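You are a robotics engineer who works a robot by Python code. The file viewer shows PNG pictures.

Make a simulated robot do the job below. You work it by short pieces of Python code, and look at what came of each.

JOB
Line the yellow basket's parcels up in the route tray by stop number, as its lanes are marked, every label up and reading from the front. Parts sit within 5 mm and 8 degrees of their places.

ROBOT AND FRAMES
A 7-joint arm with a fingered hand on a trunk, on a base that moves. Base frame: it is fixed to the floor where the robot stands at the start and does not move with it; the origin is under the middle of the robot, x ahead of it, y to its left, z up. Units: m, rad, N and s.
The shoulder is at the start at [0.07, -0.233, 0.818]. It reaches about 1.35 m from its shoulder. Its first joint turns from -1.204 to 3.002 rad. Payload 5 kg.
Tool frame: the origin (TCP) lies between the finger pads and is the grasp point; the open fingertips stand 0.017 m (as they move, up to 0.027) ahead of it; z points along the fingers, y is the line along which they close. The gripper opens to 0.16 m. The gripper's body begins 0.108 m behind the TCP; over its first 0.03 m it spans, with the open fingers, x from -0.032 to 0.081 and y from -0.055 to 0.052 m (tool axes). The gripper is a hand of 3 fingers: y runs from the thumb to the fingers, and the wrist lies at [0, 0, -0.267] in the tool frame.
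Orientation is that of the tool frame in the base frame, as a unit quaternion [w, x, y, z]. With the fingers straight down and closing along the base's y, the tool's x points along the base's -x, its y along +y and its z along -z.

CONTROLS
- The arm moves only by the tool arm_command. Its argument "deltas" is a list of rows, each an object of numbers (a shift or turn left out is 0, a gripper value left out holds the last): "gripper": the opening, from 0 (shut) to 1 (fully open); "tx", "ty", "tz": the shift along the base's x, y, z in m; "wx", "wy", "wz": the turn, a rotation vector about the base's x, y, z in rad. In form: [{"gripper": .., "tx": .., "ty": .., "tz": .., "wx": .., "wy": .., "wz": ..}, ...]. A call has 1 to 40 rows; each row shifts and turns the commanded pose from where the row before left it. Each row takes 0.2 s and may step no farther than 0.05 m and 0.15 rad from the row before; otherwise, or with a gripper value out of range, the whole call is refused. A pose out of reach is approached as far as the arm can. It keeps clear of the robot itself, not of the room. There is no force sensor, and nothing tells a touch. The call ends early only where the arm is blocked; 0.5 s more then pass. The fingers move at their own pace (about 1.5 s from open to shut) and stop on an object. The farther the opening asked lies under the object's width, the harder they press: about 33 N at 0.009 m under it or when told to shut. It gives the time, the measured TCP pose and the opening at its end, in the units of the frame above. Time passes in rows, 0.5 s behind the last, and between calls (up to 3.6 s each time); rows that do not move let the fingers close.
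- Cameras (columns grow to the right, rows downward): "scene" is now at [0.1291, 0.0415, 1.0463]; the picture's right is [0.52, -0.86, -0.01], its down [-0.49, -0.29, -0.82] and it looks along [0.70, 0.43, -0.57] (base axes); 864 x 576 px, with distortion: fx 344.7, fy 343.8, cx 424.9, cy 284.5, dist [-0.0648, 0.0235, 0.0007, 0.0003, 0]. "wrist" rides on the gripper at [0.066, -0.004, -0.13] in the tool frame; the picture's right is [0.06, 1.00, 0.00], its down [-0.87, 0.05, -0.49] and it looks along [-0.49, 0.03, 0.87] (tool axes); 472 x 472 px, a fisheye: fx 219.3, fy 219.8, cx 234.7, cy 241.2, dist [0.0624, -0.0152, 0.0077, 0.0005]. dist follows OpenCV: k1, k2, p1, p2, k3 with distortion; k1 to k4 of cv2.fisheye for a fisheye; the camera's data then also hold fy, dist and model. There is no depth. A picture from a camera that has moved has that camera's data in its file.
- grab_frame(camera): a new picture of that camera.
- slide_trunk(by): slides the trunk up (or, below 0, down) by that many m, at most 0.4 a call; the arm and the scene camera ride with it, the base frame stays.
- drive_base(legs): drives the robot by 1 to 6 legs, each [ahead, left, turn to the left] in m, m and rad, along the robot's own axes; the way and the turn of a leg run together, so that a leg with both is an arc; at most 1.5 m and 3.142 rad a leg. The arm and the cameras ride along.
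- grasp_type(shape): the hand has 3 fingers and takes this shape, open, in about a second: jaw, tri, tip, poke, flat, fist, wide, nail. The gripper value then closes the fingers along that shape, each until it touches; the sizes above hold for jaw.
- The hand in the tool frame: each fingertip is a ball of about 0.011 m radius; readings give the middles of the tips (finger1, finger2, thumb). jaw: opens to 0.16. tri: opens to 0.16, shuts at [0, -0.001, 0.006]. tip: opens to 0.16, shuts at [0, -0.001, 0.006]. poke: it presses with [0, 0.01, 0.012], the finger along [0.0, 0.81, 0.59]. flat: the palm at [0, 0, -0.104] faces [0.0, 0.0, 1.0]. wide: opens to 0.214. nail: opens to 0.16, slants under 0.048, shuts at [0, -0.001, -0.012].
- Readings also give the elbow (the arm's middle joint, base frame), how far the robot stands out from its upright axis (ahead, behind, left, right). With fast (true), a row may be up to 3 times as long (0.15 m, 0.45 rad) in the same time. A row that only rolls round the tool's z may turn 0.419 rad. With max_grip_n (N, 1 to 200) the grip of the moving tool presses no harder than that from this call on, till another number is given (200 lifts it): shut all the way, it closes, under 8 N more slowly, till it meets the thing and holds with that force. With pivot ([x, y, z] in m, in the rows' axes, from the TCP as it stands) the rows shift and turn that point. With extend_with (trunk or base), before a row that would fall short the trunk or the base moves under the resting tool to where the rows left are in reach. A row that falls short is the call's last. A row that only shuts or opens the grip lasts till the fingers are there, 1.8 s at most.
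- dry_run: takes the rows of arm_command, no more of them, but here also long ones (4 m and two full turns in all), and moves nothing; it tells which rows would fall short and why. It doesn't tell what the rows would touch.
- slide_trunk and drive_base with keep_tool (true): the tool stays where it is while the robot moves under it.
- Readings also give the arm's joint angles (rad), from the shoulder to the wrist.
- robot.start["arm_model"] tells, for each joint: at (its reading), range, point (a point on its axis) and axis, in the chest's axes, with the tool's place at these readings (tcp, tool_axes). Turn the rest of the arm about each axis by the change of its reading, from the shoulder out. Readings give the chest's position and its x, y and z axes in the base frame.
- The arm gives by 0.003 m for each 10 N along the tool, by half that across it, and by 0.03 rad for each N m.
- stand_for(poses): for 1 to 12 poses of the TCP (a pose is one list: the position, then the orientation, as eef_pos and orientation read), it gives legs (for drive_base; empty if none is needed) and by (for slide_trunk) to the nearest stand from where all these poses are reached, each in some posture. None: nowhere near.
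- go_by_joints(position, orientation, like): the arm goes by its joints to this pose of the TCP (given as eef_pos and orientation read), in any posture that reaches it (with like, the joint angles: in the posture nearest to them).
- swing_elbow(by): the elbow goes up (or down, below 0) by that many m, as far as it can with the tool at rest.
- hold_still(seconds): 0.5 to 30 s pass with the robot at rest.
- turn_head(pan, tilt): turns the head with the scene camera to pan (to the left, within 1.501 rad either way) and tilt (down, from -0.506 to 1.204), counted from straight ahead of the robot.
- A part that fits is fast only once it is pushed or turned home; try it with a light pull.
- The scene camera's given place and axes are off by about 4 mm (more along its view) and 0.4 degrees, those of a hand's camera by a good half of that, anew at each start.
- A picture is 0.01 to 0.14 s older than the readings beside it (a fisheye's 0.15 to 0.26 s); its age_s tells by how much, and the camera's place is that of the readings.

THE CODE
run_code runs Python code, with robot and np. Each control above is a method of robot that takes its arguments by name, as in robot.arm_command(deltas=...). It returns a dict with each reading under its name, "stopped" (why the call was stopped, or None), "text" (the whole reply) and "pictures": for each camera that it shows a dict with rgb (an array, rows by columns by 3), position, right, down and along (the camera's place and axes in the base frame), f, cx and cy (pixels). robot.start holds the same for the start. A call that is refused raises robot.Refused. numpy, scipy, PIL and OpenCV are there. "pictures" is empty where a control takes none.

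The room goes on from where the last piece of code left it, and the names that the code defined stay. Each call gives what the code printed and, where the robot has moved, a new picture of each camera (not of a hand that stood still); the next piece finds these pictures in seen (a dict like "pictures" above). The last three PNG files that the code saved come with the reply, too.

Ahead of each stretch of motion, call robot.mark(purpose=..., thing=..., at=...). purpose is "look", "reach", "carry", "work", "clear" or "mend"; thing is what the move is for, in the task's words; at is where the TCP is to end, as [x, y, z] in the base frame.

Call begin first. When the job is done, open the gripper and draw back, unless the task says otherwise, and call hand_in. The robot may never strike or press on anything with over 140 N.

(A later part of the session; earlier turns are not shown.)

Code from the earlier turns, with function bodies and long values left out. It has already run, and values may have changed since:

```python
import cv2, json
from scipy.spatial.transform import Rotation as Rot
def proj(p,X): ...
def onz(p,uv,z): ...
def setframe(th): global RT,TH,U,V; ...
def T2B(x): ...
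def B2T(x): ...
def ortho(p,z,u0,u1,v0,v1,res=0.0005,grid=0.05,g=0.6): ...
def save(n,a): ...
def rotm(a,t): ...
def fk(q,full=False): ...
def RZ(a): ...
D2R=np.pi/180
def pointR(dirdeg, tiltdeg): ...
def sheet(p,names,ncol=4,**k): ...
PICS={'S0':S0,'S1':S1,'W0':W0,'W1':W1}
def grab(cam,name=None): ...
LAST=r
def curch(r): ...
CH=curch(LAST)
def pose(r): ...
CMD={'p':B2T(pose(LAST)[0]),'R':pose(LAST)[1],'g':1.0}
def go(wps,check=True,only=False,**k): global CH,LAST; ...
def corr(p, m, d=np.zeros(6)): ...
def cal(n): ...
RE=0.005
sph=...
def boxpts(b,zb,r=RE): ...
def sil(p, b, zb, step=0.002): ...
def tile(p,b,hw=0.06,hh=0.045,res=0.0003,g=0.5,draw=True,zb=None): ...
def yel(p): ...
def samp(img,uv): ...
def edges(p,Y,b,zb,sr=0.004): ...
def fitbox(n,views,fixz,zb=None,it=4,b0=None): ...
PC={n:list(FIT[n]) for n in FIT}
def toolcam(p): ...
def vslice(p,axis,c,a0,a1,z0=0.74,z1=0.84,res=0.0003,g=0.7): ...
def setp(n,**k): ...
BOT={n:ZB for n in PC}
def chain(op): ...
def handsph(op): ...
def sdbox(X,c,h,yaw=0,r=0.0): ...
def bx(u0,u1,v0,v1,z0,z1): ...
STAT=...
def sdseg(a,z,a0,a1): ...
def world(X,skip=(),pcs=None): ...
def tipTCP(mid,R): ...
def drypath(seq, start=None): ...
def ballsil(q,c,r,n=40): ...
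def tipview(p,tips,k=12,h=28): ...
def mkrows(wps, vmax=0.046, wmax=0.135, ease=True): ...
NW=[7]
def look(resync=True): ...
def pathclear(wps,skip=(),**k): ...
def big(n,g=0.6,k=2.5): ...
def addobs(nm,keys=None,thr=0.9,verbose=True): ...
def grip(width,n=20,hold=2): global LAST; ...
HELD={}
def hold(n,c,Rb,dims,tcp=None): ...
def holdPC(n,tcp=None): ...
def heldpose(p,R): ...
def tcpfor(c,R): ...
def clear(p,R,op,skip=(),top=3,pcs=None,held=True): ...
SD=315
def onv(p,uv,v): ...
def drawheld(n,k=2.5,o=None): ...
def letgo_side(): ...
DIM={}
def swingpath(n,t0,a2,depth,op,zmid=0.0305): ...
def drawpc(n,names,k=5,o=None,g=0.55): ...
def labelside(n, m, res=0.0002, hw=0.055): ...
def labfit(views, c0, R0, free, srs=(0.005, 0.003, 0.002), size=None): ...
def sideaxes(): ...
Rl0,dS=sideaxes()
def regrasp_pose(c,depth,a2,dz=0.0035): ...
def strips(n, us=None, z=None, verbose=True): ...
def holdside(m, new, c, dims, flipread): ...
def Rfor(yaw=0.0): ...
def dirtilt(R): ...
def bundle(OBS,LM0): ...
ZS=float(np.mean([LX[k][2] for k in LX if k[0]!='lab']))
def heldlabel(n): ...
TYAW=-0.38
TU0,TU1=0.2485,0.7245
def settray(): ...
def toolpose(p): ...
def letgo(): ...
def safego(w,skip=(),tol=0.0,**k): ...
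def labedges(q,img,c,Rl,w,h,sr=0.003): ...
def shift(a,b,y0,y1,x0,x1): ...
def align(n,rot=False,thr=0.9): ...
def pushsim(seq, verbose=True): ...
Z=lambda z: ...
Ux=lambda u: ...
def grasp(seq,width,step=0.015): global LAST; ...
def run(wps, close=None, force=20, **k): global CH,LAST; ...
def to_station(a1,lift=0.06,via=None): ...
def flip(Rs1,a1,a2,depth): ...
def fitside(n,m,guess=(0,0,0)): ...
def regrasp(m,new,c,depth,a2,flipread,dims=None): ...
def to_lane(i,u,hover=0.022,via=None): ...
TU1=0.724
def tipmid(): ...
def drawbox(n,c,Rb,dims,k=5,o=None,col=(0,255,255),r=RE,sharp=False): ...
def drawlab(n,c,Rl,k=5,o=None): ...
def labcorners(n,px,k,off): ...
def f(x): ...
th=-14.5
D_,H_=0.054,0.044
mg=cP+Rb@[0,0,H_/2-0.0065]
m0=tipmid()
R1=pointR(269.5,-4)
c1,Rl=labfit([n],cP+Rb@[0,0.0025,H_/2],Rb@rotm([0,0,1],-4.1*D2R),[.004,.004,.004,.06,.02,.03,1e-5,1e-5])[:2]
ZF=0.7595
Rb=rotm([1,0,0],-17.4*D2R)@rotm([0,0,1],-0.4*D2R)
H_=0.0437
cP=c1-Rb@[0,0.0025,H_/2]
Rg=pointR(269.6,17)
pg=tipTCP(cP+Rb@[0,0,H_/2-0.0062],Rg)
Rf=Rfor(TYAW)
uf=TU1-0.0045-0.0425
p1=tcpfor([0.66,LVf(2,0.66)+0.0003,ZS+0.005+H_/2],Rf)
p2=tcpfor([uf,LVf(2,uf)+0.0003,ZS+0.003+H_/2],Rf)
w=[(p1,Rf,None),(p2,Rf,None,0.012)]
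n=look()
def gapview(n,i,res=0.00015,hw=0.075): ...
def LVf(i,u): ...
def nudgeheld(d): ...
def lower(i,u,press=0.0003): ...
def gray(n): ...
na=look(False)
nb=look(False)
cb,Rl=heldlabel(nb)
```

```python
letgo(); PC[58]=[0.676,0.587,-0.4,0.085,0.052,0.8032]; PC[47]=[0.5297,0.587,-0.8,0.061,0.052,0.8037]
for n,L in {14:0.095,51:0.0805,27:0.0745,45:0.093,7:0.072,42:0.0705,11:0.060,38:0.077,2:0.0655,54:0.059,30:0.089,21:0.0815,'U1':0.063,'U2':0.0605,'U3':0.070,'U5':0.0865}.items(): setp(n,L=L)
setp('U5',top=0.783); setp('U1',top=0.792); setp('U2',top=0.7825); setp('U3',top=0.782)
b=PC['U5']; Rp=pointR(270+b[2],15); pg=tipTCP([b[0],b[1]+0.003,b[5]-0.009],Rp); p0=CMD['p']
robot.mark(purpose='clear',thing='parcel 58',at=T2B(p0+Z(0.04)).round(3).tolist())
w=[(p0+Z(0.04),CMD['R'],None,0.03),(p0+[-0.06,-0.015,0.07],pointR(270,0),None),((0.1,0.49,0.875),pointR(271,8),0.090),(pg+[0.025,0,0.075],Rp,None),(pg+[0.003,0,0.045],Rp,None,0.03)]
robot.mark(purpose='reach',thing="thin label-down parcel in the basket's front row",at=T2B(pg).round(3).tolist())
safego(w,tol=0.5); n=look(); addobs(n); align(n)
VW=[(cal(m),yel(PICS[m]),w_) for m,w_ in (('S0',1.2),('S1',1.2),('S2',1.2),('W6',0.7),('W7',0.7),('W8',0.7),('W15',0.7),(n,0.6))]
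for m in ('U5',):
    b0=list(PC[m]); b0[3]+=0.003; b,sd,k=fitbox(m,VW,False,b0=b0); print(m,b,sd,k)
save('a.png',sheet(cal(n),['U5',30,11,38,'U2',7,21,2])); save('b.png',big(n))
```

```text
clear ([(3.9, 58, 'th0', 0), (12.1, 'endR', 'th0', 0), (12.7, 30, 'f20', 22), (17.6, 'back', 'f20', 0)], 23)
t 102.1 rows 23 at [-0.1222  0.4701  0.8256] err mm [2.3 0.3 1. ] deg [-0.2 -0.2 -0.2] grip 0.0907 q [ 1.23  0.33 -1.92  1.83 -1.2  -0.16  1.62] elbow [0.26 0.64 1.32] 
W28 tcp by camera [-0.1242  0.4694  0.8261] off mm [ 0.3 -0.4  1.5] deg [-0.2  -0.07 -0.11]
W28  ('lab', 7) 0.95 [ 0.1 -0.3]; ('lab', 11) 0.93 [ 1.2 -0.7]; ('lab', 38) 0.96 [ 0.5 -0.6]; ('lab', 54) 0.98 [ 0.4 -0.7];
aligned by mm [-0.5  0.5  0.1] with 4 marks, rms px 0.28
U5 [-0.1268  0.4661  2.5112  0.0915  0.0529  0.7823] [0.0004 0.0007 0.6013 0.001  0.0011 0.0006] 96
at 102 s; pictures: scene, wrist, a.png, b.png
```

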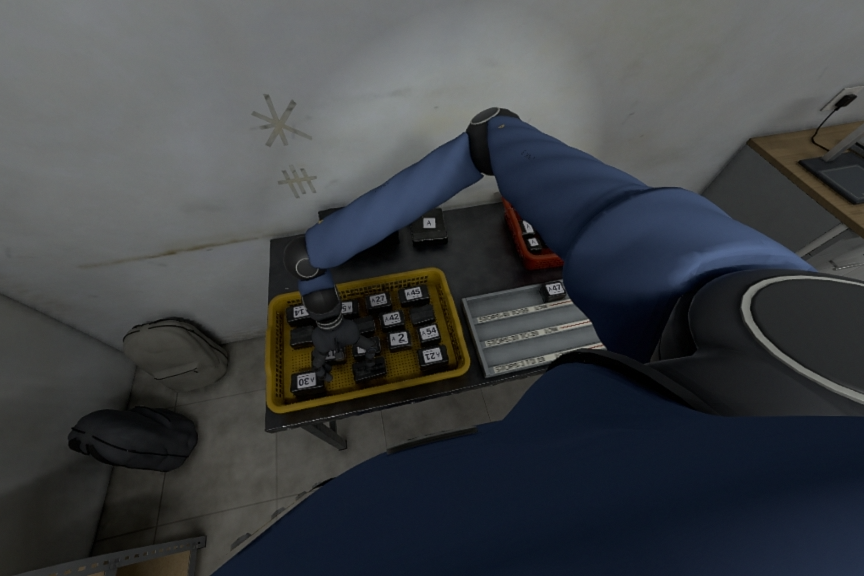

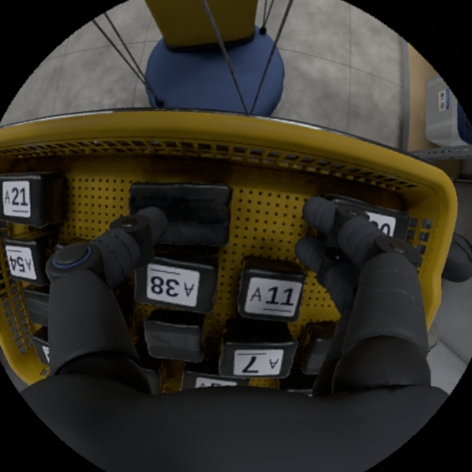

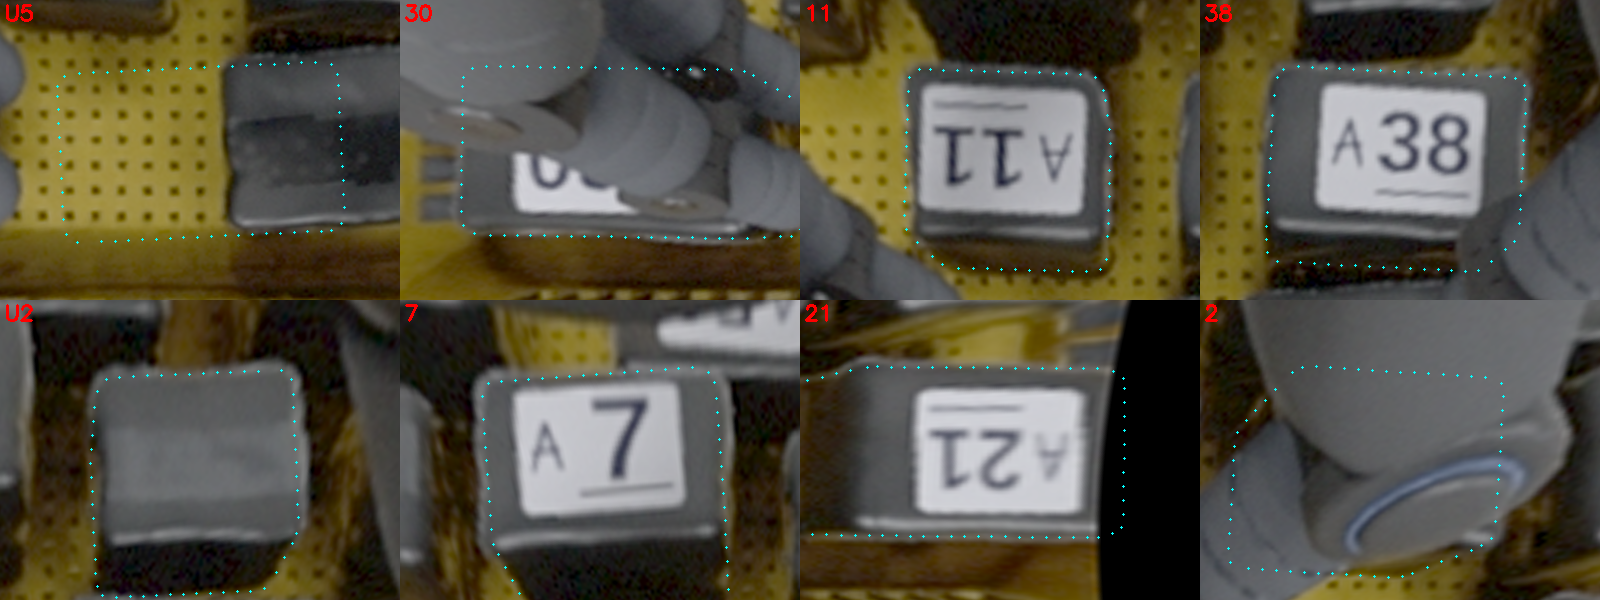

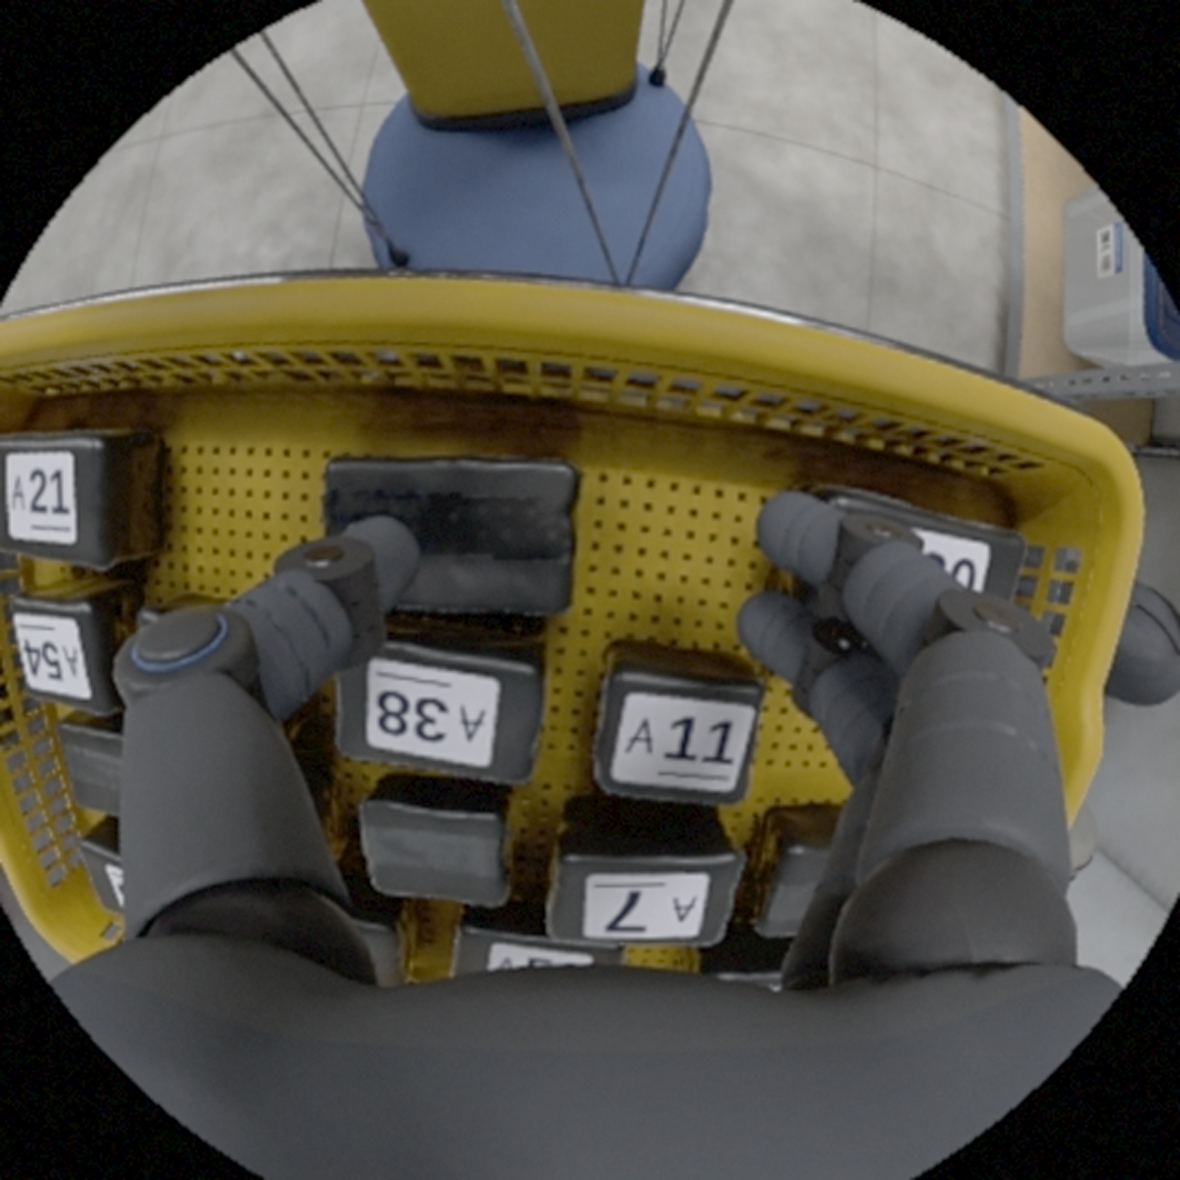

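```python
S10=grab('scene','S10')
save('b.png',np.vstack([ortho(cal(m),0.788,-0.36,0.78,0.36,0.78,res=0.0007,grid=0.05) for m in('S9','S10')]))
setp('U5',u=-0.0755,v=0.4675,yaw=2.5,top=0.7825)
b0=list(PC['U5']); b0[3]=0.0905; b,sd,k=fitbox('U5',[(cal('W28'),yel(PICS['W28']),0.6),(cal('S10'),yel(S10),1.5)],True,b0=b0); print(b,sd,k)
save('a.png',np.hstack([tile(cal('W28'),b,res=0.00015),tile(cal('S10'),b,res=0.00015)]))
```

```text
[-0.0747  0.4704  1.8093  0.0919  0.0531  0.7825] [0.0002 0.0013 0.9327 0.0005 0.0012 0.0002] 56
at 102 s; pictures: b.png, a.png
```

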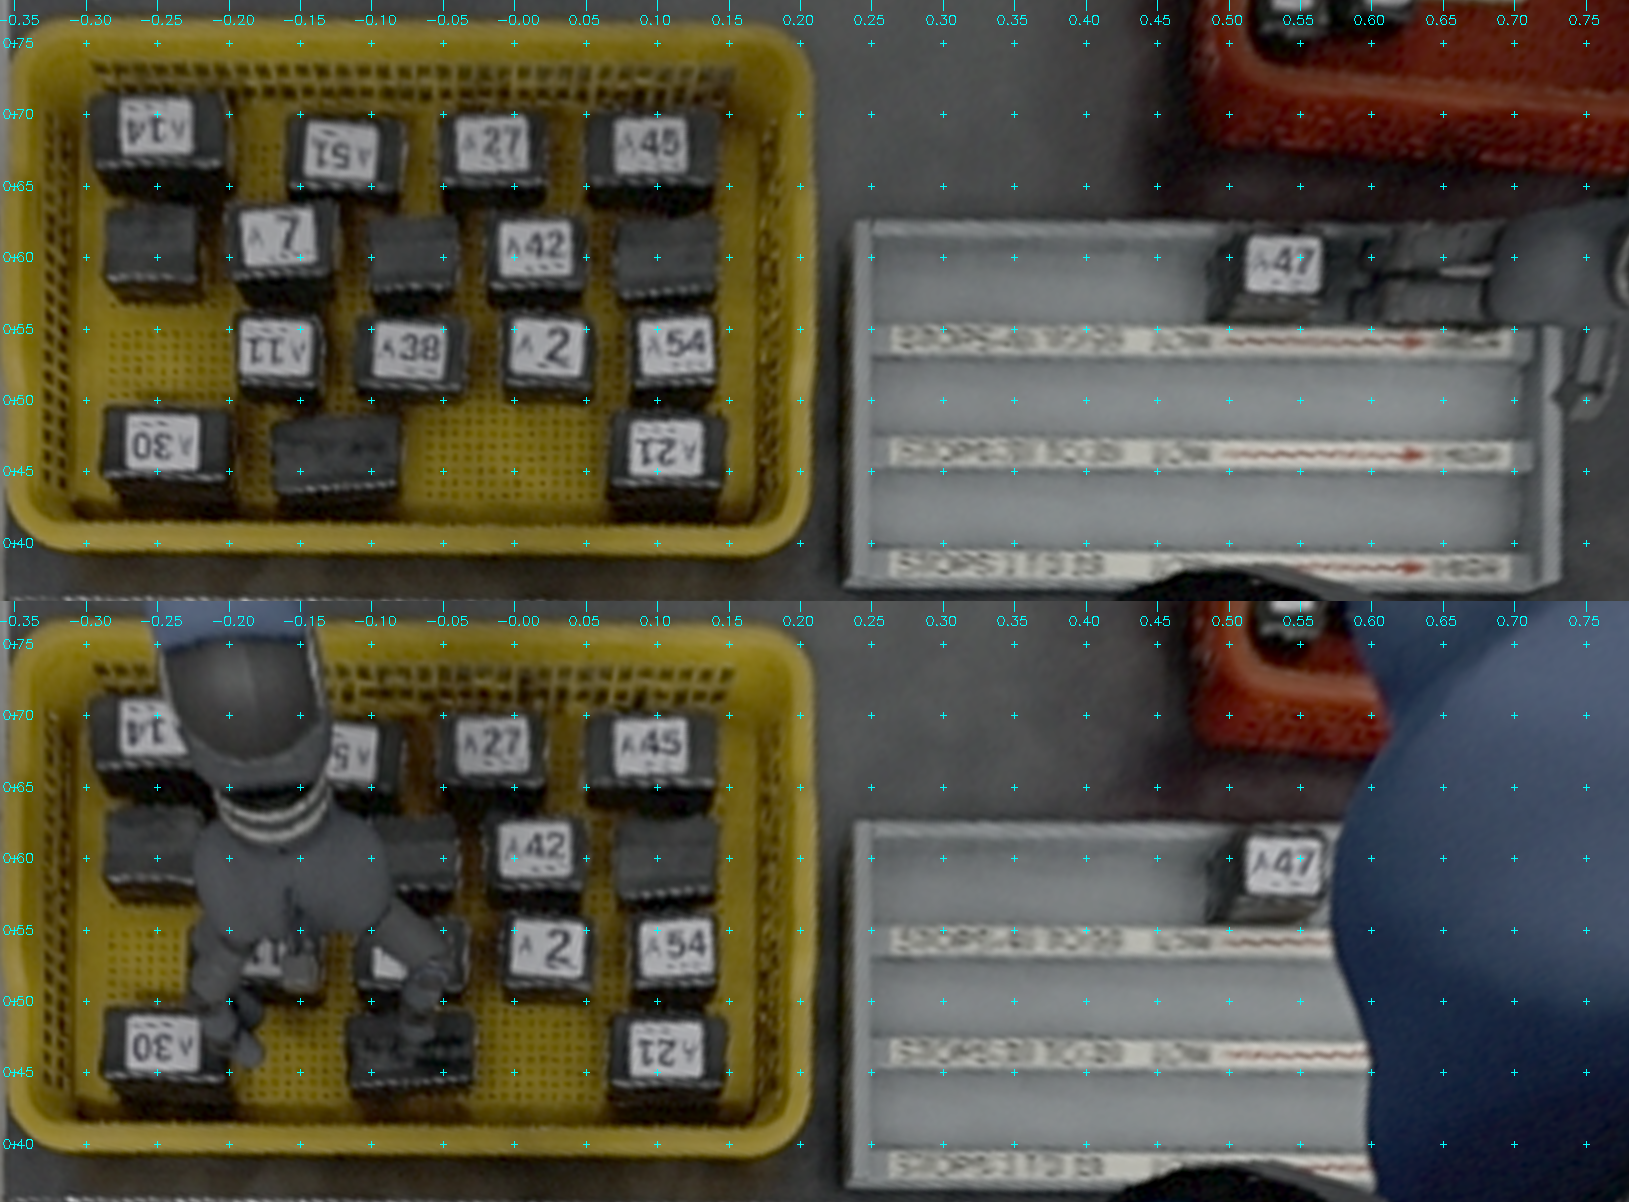

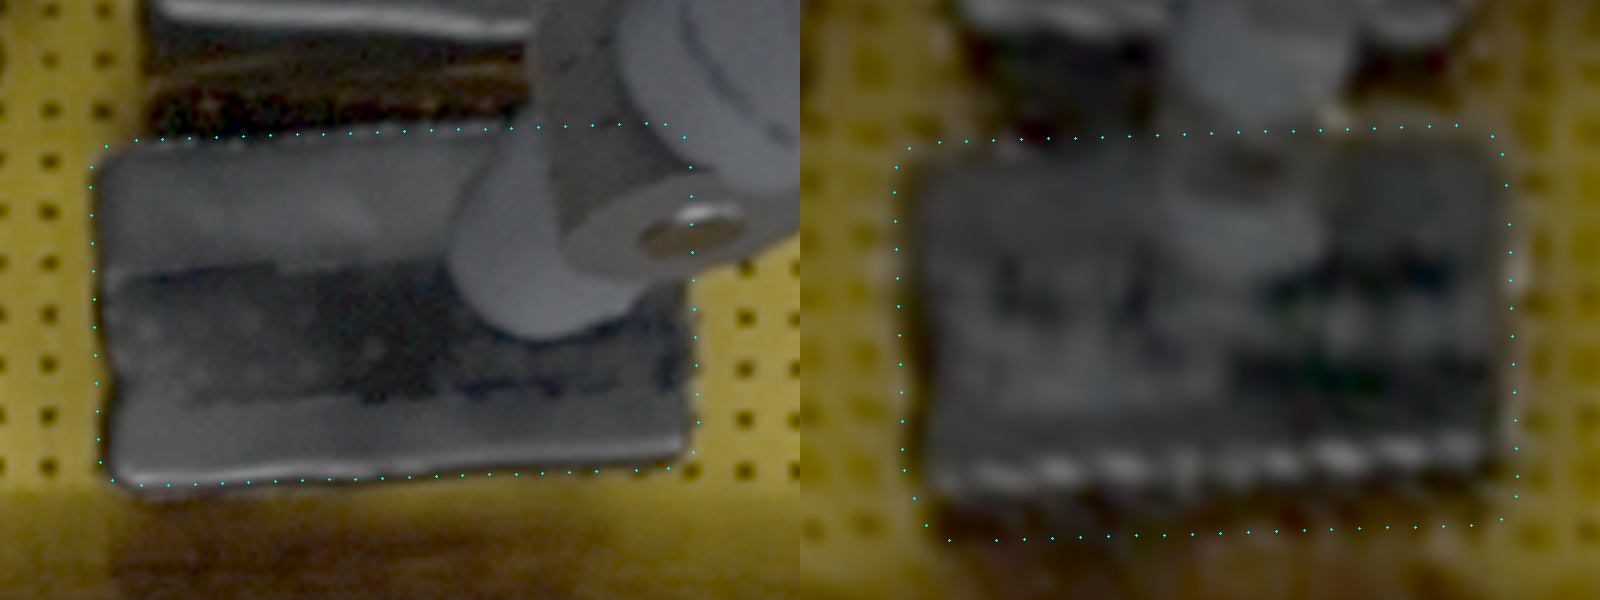

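```python
setp('U5',u=-0.0747,v=0.4698,yaw=2.8,L=0.0865,D=0.052)
b=PC['U5']; Rp=pointR(270+b[2],15); pg=tipTCP([b[0],b[1]+0.0035,b[5]-0.0105],Rp)
robot.mark(purpose='reach',thing="thin label-down parcel in the basket's front row",at=T2B(pg).round(3).tolist())
w=[(pg+[-0.004,0,0.035],Rp,0.098,0.03),(pg+Z(0.02),Rp,None,0.02),(pg,Rp,None,0.012)]; print(pathclear(w,ease=False))
r=run(w,close=0.078); n=look(); addobs(n); align(n)
save('a.png',tile(cal(n),PC['U5'],res=0.00015)); save('b.png',big(n))
```

```text
([(3.9, 'bfloor', 'f20', 4), (5.4, 'U5', 'f20', 3), (6.9, 'table', 'f20', 4), (9.9, 11, 'f21', 4)], 5)
t 104.3 rows 7 at [-0.0738  0.4755  0.7777] grip 0.0899 tips [[15.4, 54.7, 6.1], [-15.2, 53.3, 6.7], [0.3, -58.7, 4.8]] q [ 1.19  0.4  -1.96  1.8  -1.13 -0.2   1.52] 
W29 tcp by camera [-0.0737  0.4751  0.7761] off mm [ 1.1  0.3 -1.5] deg [-0.27  0.03 -0.12]
W29  ('lab', 38) 0.93 [1.5 0.4]; ('lab', 30) 0.94 [1.5 0.9];
aligned by mm [-1.3 -0.6  0.2] with 2 marks, rms px 0.16
at 104 s; pictures: scene, wrist, a.png, b.png
```

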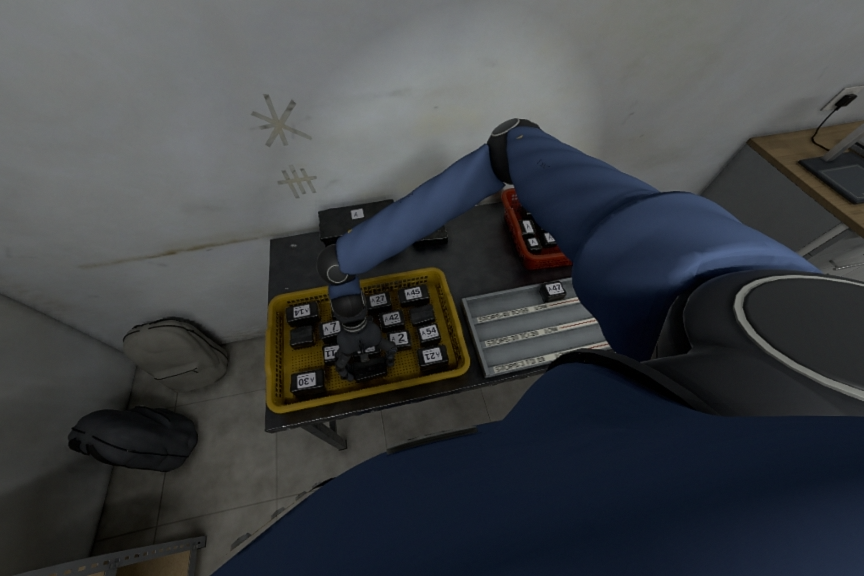

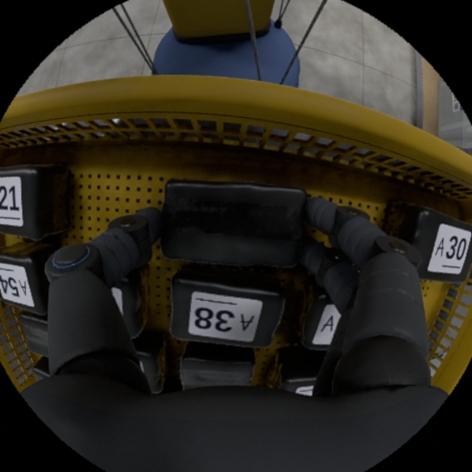

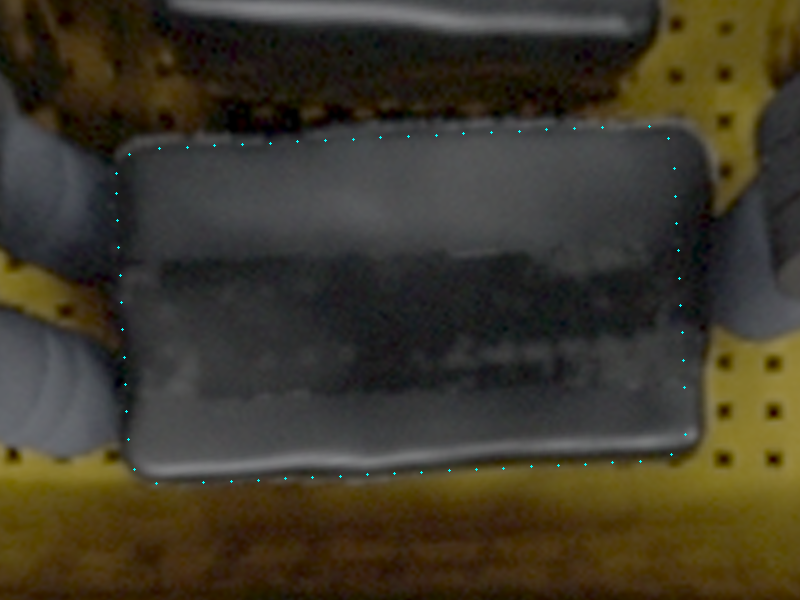

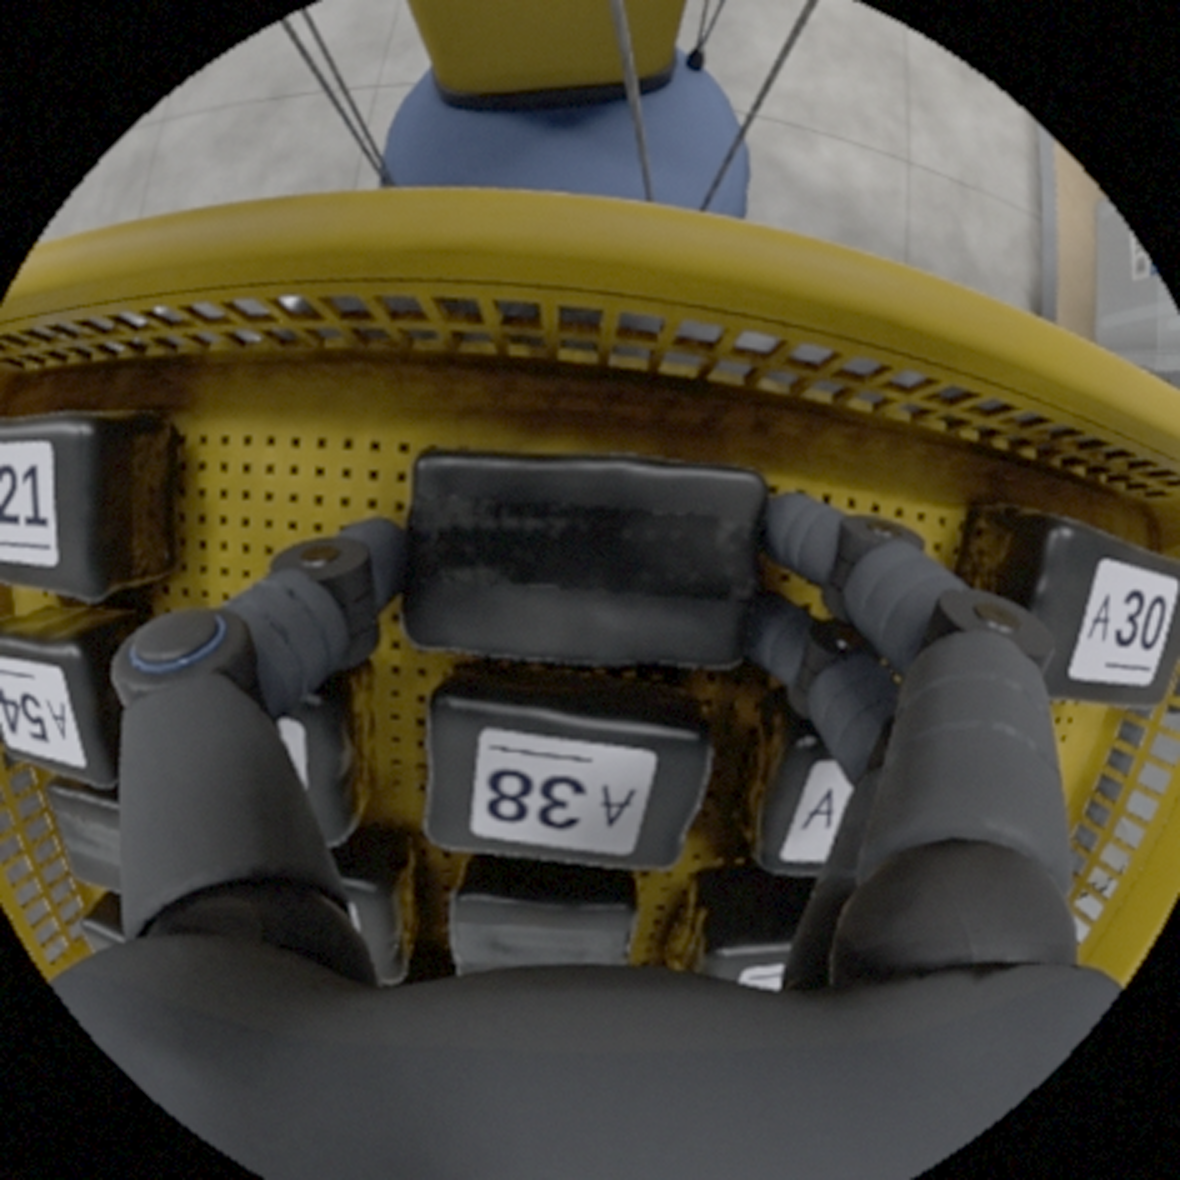

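```python
r=robot.dry_run(deltas=[{}]); T=B2T(r['fingertips at the last pose, as now bent (base frame)']); print('gap now',np.linalg.norm((T[0]+T[1])/2-T[2])-0.023)
setp('U5',u=-0.0727,v=0.4701,L=0.090,D=0.0525); holdPC('U5')
Rs1,n=to_station(15); print(LAST['fingertips'])
save('a.png',drawheld(n,4)[500:1300,400:1500])
```

```text
gap now 0.09024972406147397
held U5 centre in tool mm [ 2.  -2.1  9.4] dims [0.09   0.0525 0.0295]
fingers at rest: [(3.6, 'table', 'f10'), (73.0, 'endR', 'f20')]
clear ([(10.3, 38, 'held', 0), (13.9, 'table', 'held', 25), (14.2, 11, 'f20', 0), (15.0, 'bfloor', 'held', 0)], 26)
t 113.6 rows 26 at [0.8647 0.4041 0.7927] err mm [ 3.1 -1.4 -1.9] deg [ 0.5  0.2 -0.2] grip 0.0847 q [-0.34  0.89 -0.2   0.3   0.74  1.76 -0.16] elbow [0.65 0.12 1.17] 
W30 tcp by camera [0.864  0.4022 0.792 ] off mm [ 2.4 -3.3 -2.6] deg [ 0.4   0.22 -0.17]
[[0.0152, 0.0533, 0.0061], [-0.0154, 0.0522, 0.0062], [0.0, -0.0555, 0.0046]]
at 114 s; pictures: scene, wrist, a.png
```

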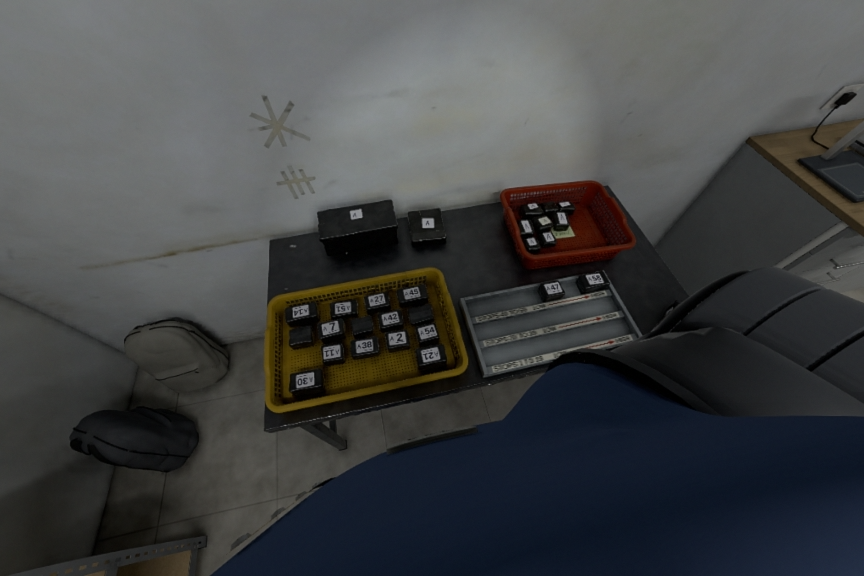

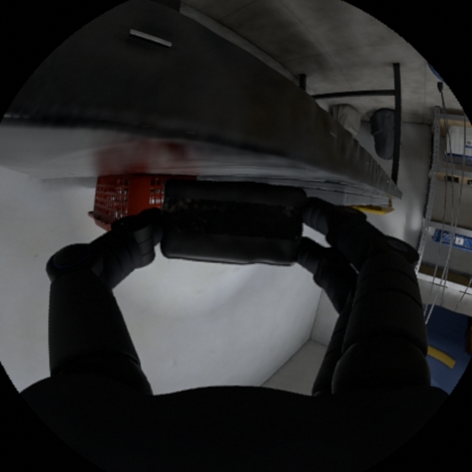

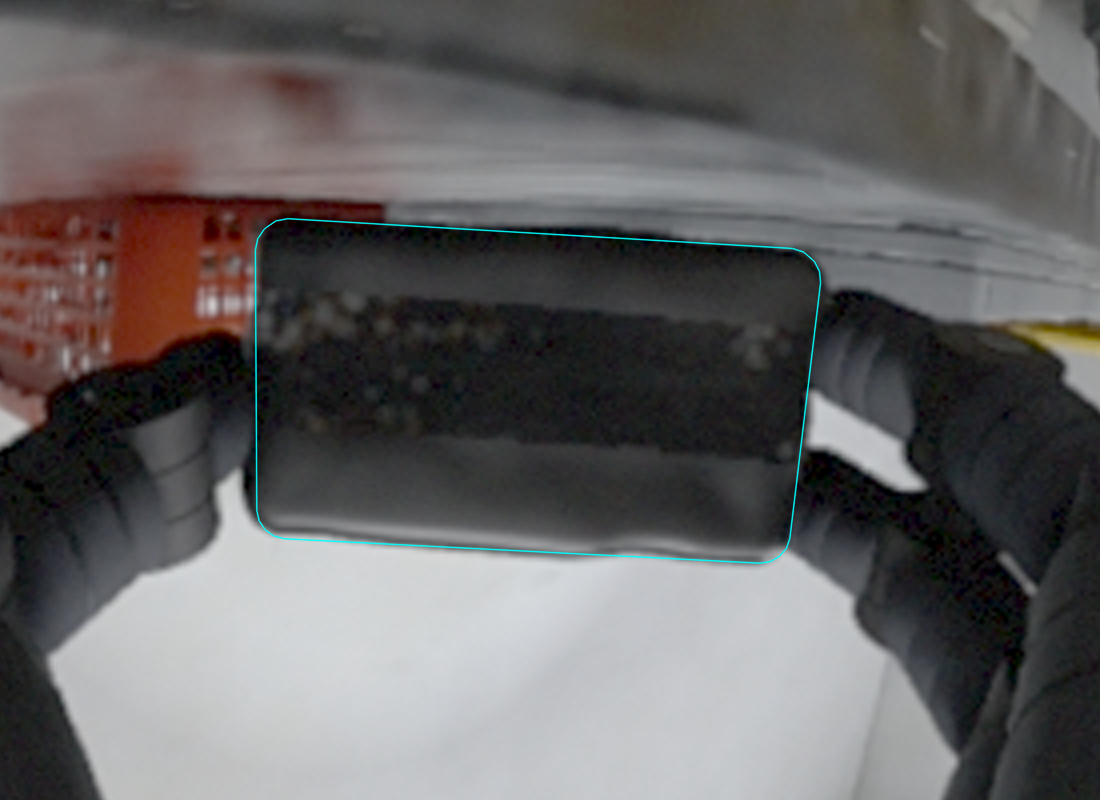

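```python
HELD['dims'][0]=0.0875
n=flip(Rs1,15,70,0.0095)
c,Rl=fitside(n,'U5'); save('b.png',drawpc(n,['U5'])[750:1550,500:1900])
t_,R_,pts,axs=fk(np.array(LAST['joint angles']),True); print(B2T(pts@CH[1].T+CH[0]).round(3)[4:])
```

```text
t 114.4 rows 2 at [0.8665 0.4052 0.7824] err mm [2.5 2.9 2.3] deg [ 0.1 -0.3 -0.1] grip 0.0847 q [-0.32  0.9  -0.25  0.28  0.62  1.75 -0.28] elbow [0.65 0.13 1.16] 
W31 tcp by camera [0.8666 0.4029 0.7819] off mm [2.6 0.6 1.7] deg [ 0.15 -0.29 -0.16]
t 116.0 grip 0.1058 tips [[0.0144, 0.0653, 0.0065], [-0.0149, 0.0653, 0.0064], [0.0002, -0.0664, 0.0048]] 
clear ([(2.2, 58, 'wrist', 19), (3.3, 'table', 'f20', 19), (4.4, 'endR', 'palm', 19), (5.3, 'red', 'wrist', 19)], 20)
t 122.6 rows 20 at [0.8531 0.4211 0.7823] err mm [-4.5  5.1  1.8] deg [ 0.  -0.2  0.1] grip 0.1059 q [ 1.01  0.91 -2.4   0.98 -1.47 -0.07 -0.26] elbow [0.58 0.49 1.3 ] 
W32 tcp by camera [0.8541 0.4192 0.7813] off mm [-3.4  3.2  0.8] deg [ 0.07 -0.17 -0.14]
label off (side, up, nearer) mm [-1.5 -0.   1.6] centre [0.8516 0.423  0.7762] turn [ 0.  -0.6 -2.9] [[12, 12, 12, 12]]
[[0.618 0.664 0.91 ]
 [0.676 0.598 0.877]
 [0.712 0.561 0.858]]
at 123 s; pictures: scene, wrist, b.png
```

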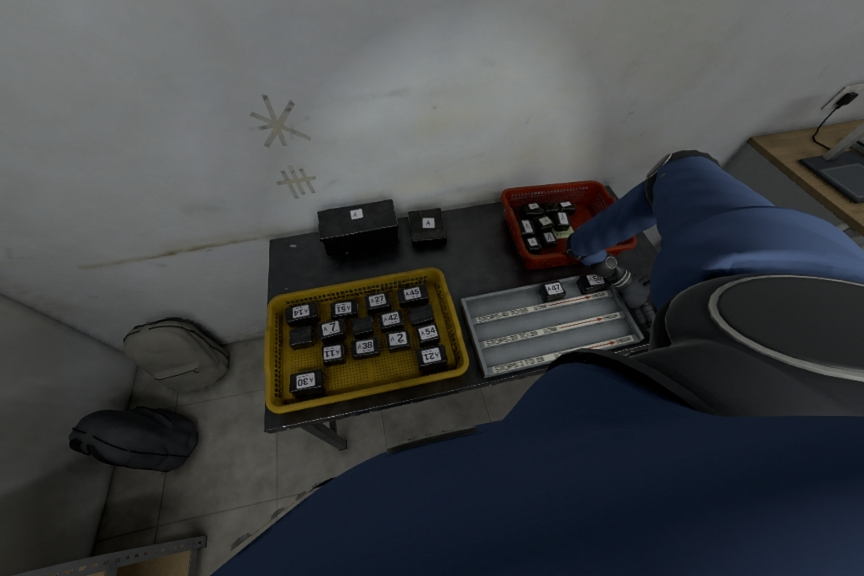

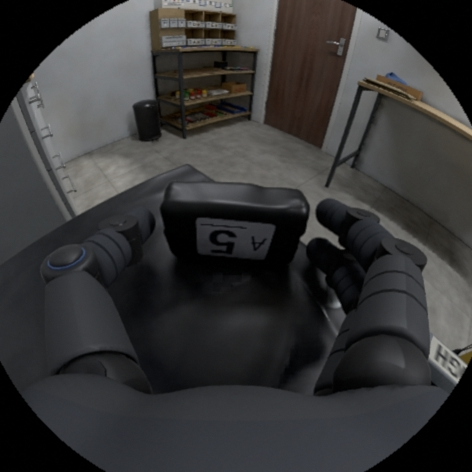

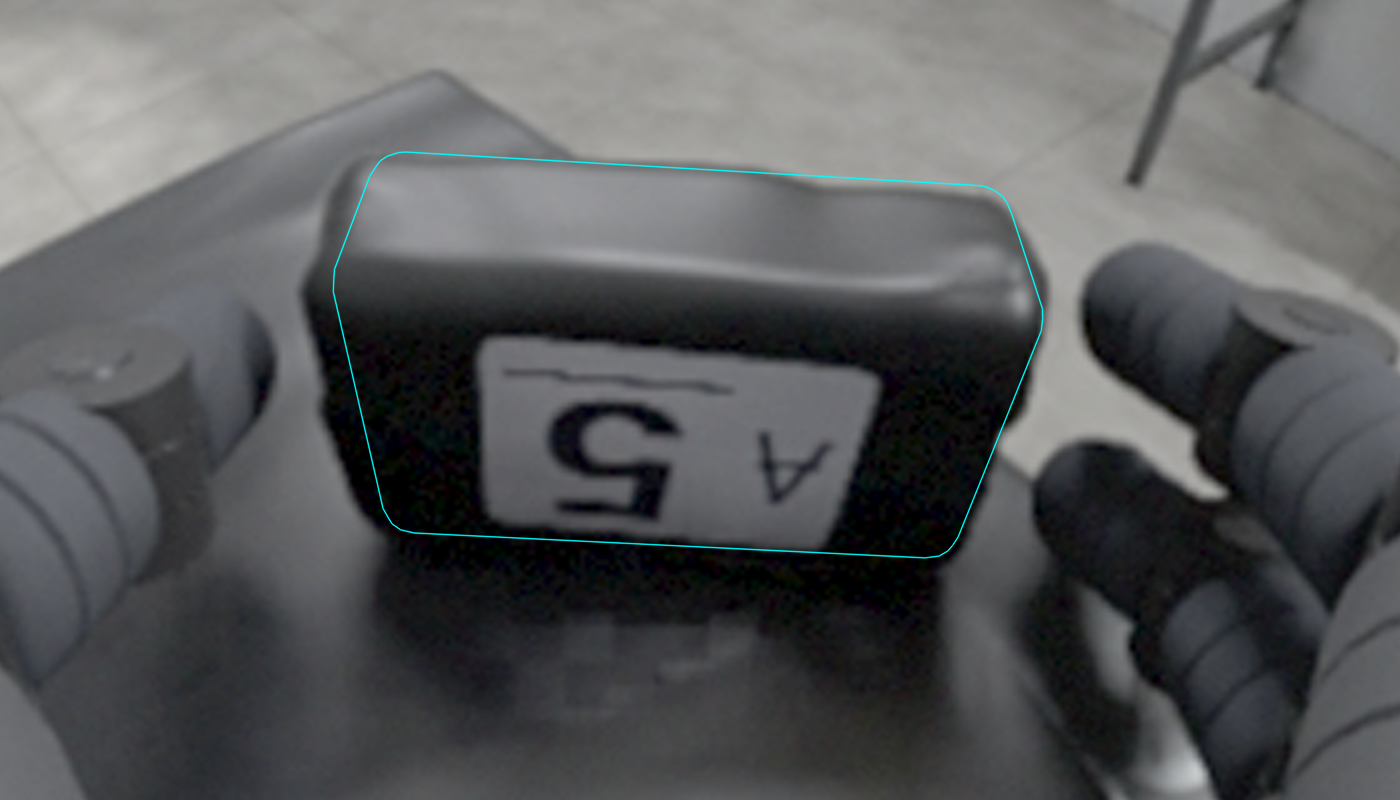

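```python
def run(wps,close=None,force=20,**k):
    global LAST,CH
    rows=[]; sv=dict(CMD)
    for w in wps:
        if w is None: rows.append({}); continue
        r_,path=mkrows([w],ease=False,**k); rows+=r_; CMD.update(p=path[-1][0],R=path[-1][1],g=path[-1][2])
    if close is not None: rows+=[{},{'gripper':float(close/0.16)},{}]; CMD['g']=close/0.16
    t=robot.dry_run(deltas=rows)['text'].split('\nfingertips')[0]
    if 'every row' not in t: CMD.update(sv); raise RuntimeError(t)
    r=robot.arm_command(deltas=rows,max_grip_n=force); LAST=r; CH=curch(r)
    print('t',r['clock'],'rows',len(rows),'at',B2T(pose(r)[0]).round(4),'grip',r['grip_width'],'tips',np.round(np.array(r['fingertips'])*1000,1).tolist(),'q',np.round(r['joint angles'],2),'STOP %s'%r['stopped'] if r['stopped'] else '')
    return r
def regrasp(m,new,c,depth,a2,flipread,dz=0.002):
    L,D,H=DIM[m]; pg,R=regrasp_pose(c,depth,a2,dz); print('to go mm',((pg-CMD['p'])*1000).round(1))
    robot.mark(purpose='reach',thing='parcel %s'%new,at=T2B(pg).round(3).tolist())
    r=run([(pg,R,L+0.009)],close=L-0.009); n=look(); PC[m][:2]=(c+dS*H/2)[:2]
    c,Rl=fitside(n,m); L=r['grip_width']+0.003
    holdside(m,new,c,(L,D,H),flipread); return n
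def to_lane(i,u,hover=0.018):
    Rf=Rfor(TYAW); d,t=dirtilt(Rf); pf=tcpfor([u,LVf(i,u),ZF+HELD['dims'][2]/2],Rf); p0=CMD['p']; a2=dirtilt(CMD['R'])[1]
    print('end pose',d,t,pf.round(4),'fingers there:',clear(pf,Rf,HELD['dims'][0]+0.005,held=False))
    w=[(p0+[0,0,0.025],pointR(SD,a2-3),None,0.02),(p0+[-0.04,0.01,0.08],pointR(SD+(-5 if abs(d-270)<45 else 10),38),None)]
    if abs(d-270)>45: w+=[(np.array([*((p0+pf)/2)[:2],0.875]),pointR(385,5),None)]
    w+=[(np.array([pf[0]+0.03,pf[1],0.86]),pointR(d+(3 if abs(d-270)<45 else -6),t+4),None),(pf+Z(hover+0.025),Rf,None),(pf+Z(hover),Rf,None,0.02)]
    robot.mark(purpose='carry',thing='parcel %s'%HELD['n'],at=T2B(pf).round(3).tolist())
    safego(w); n=look(); addobs(n,thr=0.85); align(n); return n
n=regrasp('U5',5,c,0.0098,70,True)
u5=TU0+0.0036*2+0.0655+HELD['dims'][0]/2
n=to_lane(0,u5); heldlabel(n)
save('b.png',drawheld(n)); save('a.png',gapview(n,0))
```

```text
to go mm [ 0.6  0.7 -0.8]
t 125.1 rows 4 at [0.856  0.4196 0.7818] grip 0.0856 tips [[15.0, 52.0, 6.1], [-15.7, 53.1, 5.6], [-0.2, -56.1, 4.7]] q [ 1.01  0.91 -2.4   0.98 -1.47 -0.07 -0.27] 
W33 tcp by camera [0.8539 0.4201 0.7811] off mm [-0.8  0.2  0.6] deg [ 0.12 -0.15 -0.14]
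label off (side, up, nearer) mm [-0.9  0.5  0.4] centre [0.8519 0.424  0.7767] turn [ 0.  -0.9 -2.6] [[12, 12, 12, 12]]
held 5 centre in tool mm [-0.6 -1.3 11.5] dims [0.0886 0.0525 0.0295]
end pose 269.4 -20.0 [0.3642 0.4244 0.7849] fingers there: [(2.3, 'div1', 'f10'), (3.8, 'trayfloor', 'f10'), (9.3, 'div2', 'f20')]
clear ([(6.3, 'table', 'held', 0), (6.4, 'div2', 'held', 18), (6.9, 'div1', 'held', 18), (7.7, 'red', 'wrist', 0)], 19)
t 129.4 rows 19 at [0.365  0.4255 0.8036] err mm [0.8 1.1 0.7] deg [ 0.  -0.1  0. ] grip 0.0855 q [ 1.07  1.37 -2.33  2.26  0.02 -0.92  0.32] elbow [0.73 0.33 1.43] 
W34 tcp by camera [0.3636 0.4235 0.8046] off mm [-0.6 -0.9  1.7] deg [-0.   -0.02  0.11]
W34  ('lab', 2) 0.90 [-3.8  1.2]; ('L', 0) 0.95 [-2.1  0.7]; ('LOW', 0) 0.87 [-1.1  1.3];
aligned by mm [ 1.7 -0.6 -0.6] with 3 marks, rms px 0.15
label at [0.3665 0.4274 0.8078] off model mm [ 1.6 -0.6 -0.9] turn deg [ 0.   0.4 -3.1] [[6, 4, 0, 12]]
held centre [0.3666 0.4274 0.7933] off lane middle mm -1.5 bottom over divider mm 6.0
at 129 s; pictures: scene, wrist, b.png, a.png
```

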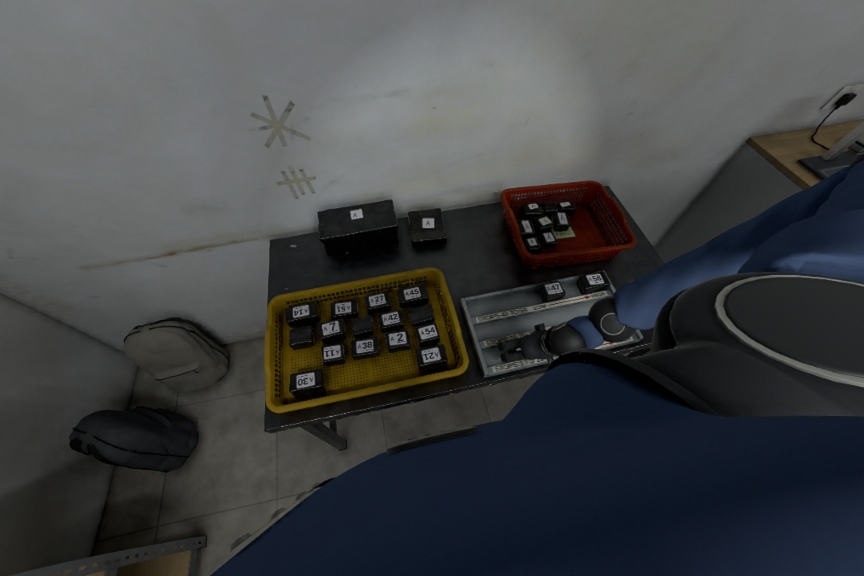

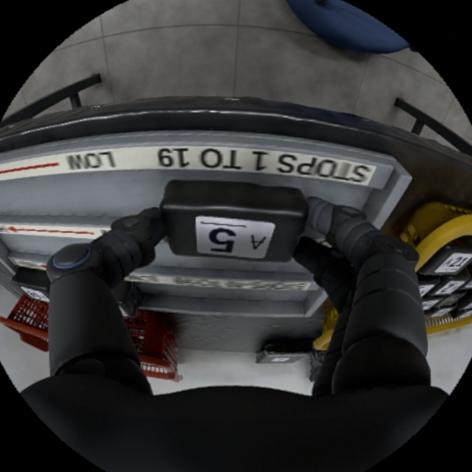

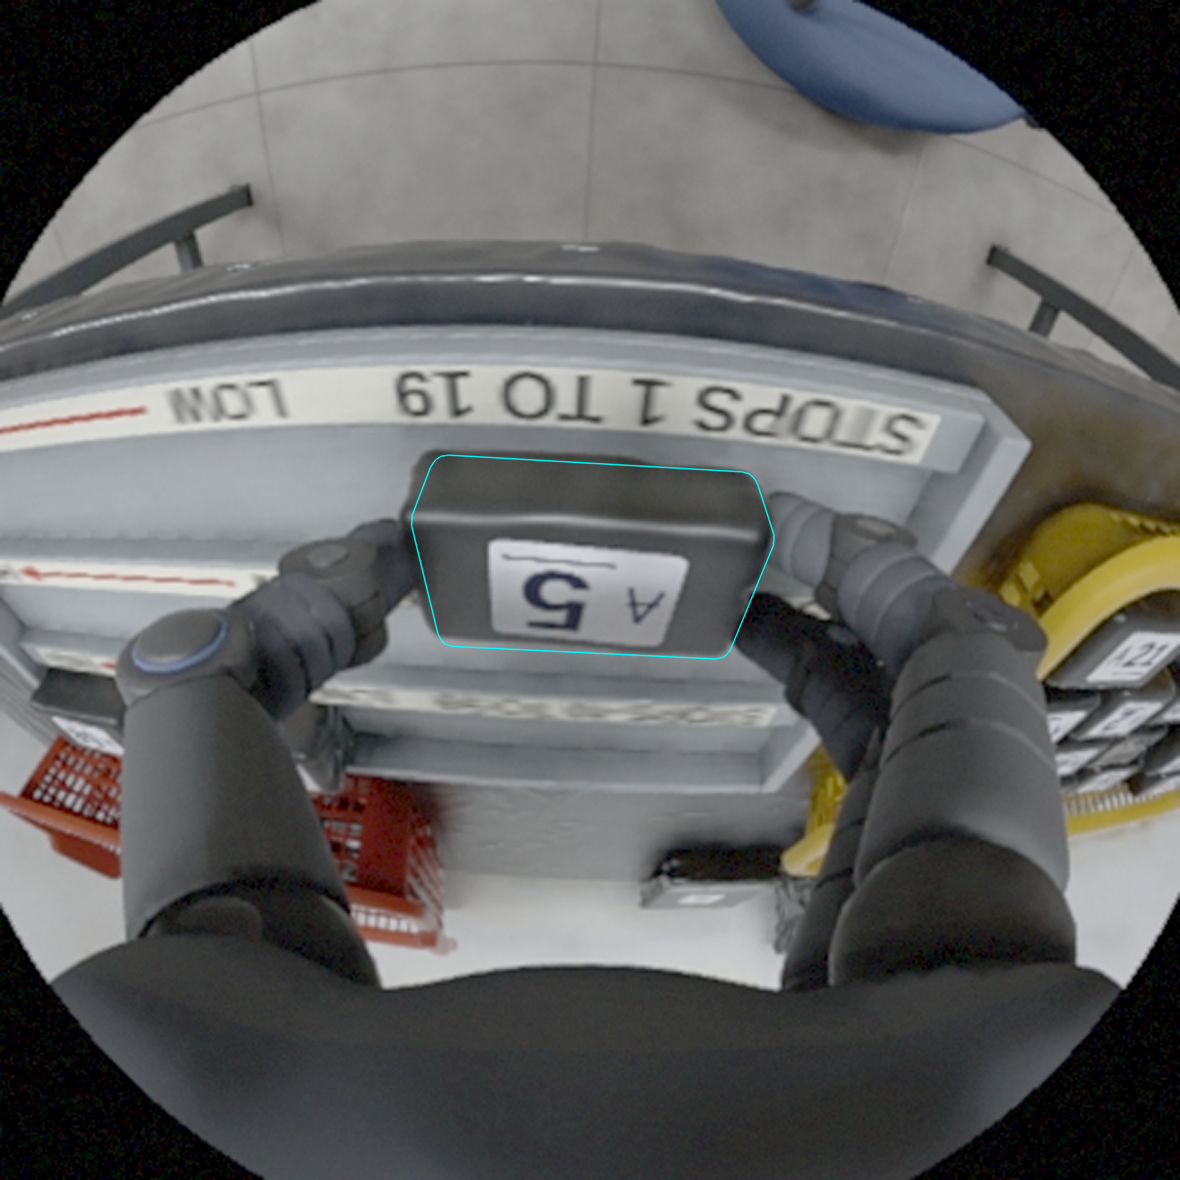

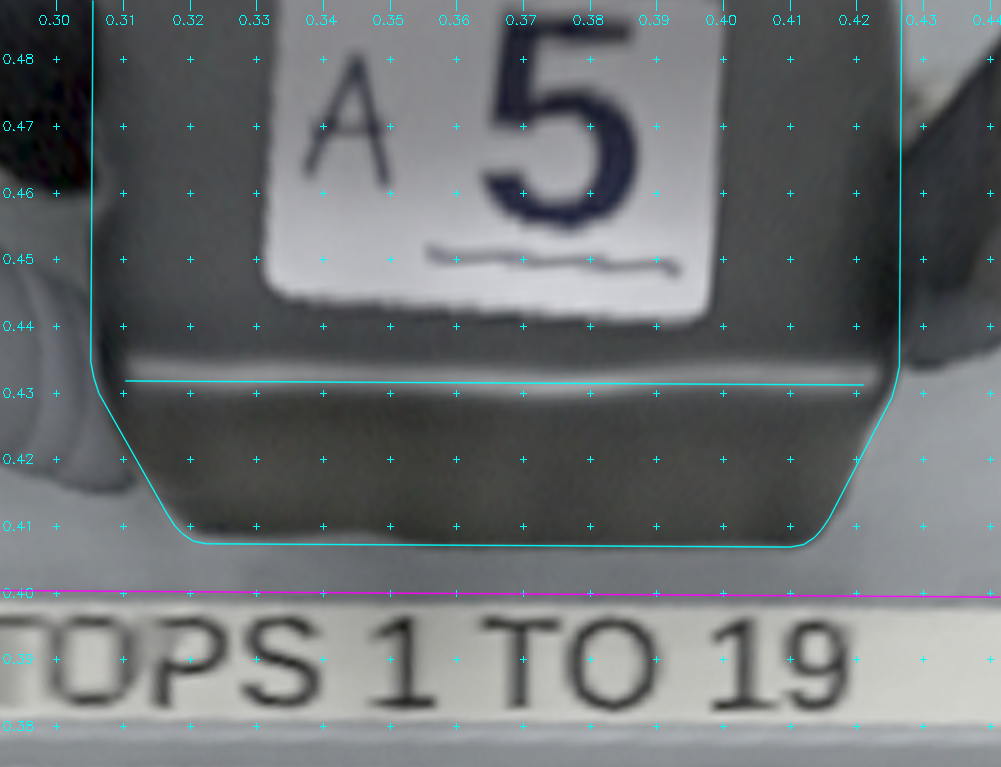

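```python
import inspect
print([k for k in PICS if k[0]=='S'], NW, CMD)
p=grab('scene','S40'); save('a.png',big('S40',0.6,2))
save('b.png',gapview('W34',0)); save('c.png',drawheld('W34'))
```

```text
['S0', 'S1', 'S2', 'S3', 'S4', 'S5', 'S6', 'S7', 'S8', 'S9', 'S10'] [35] {'p': array([0.3652, 0.4229, 0.8039]), 'R': array([[-0.6804, -0.6904,  0.2458],
       [-0.6484,  0.7234,  0.2371],
       [-0.3415,  0.002 , -0.9399]]), 'g': 0.490625}
held centre [0.3666 0.4274 0.7933] off lane middle mm -1.5 bottom over divider mm 6.0
at 129 s; pictures: a.png, b.png, c.png
```

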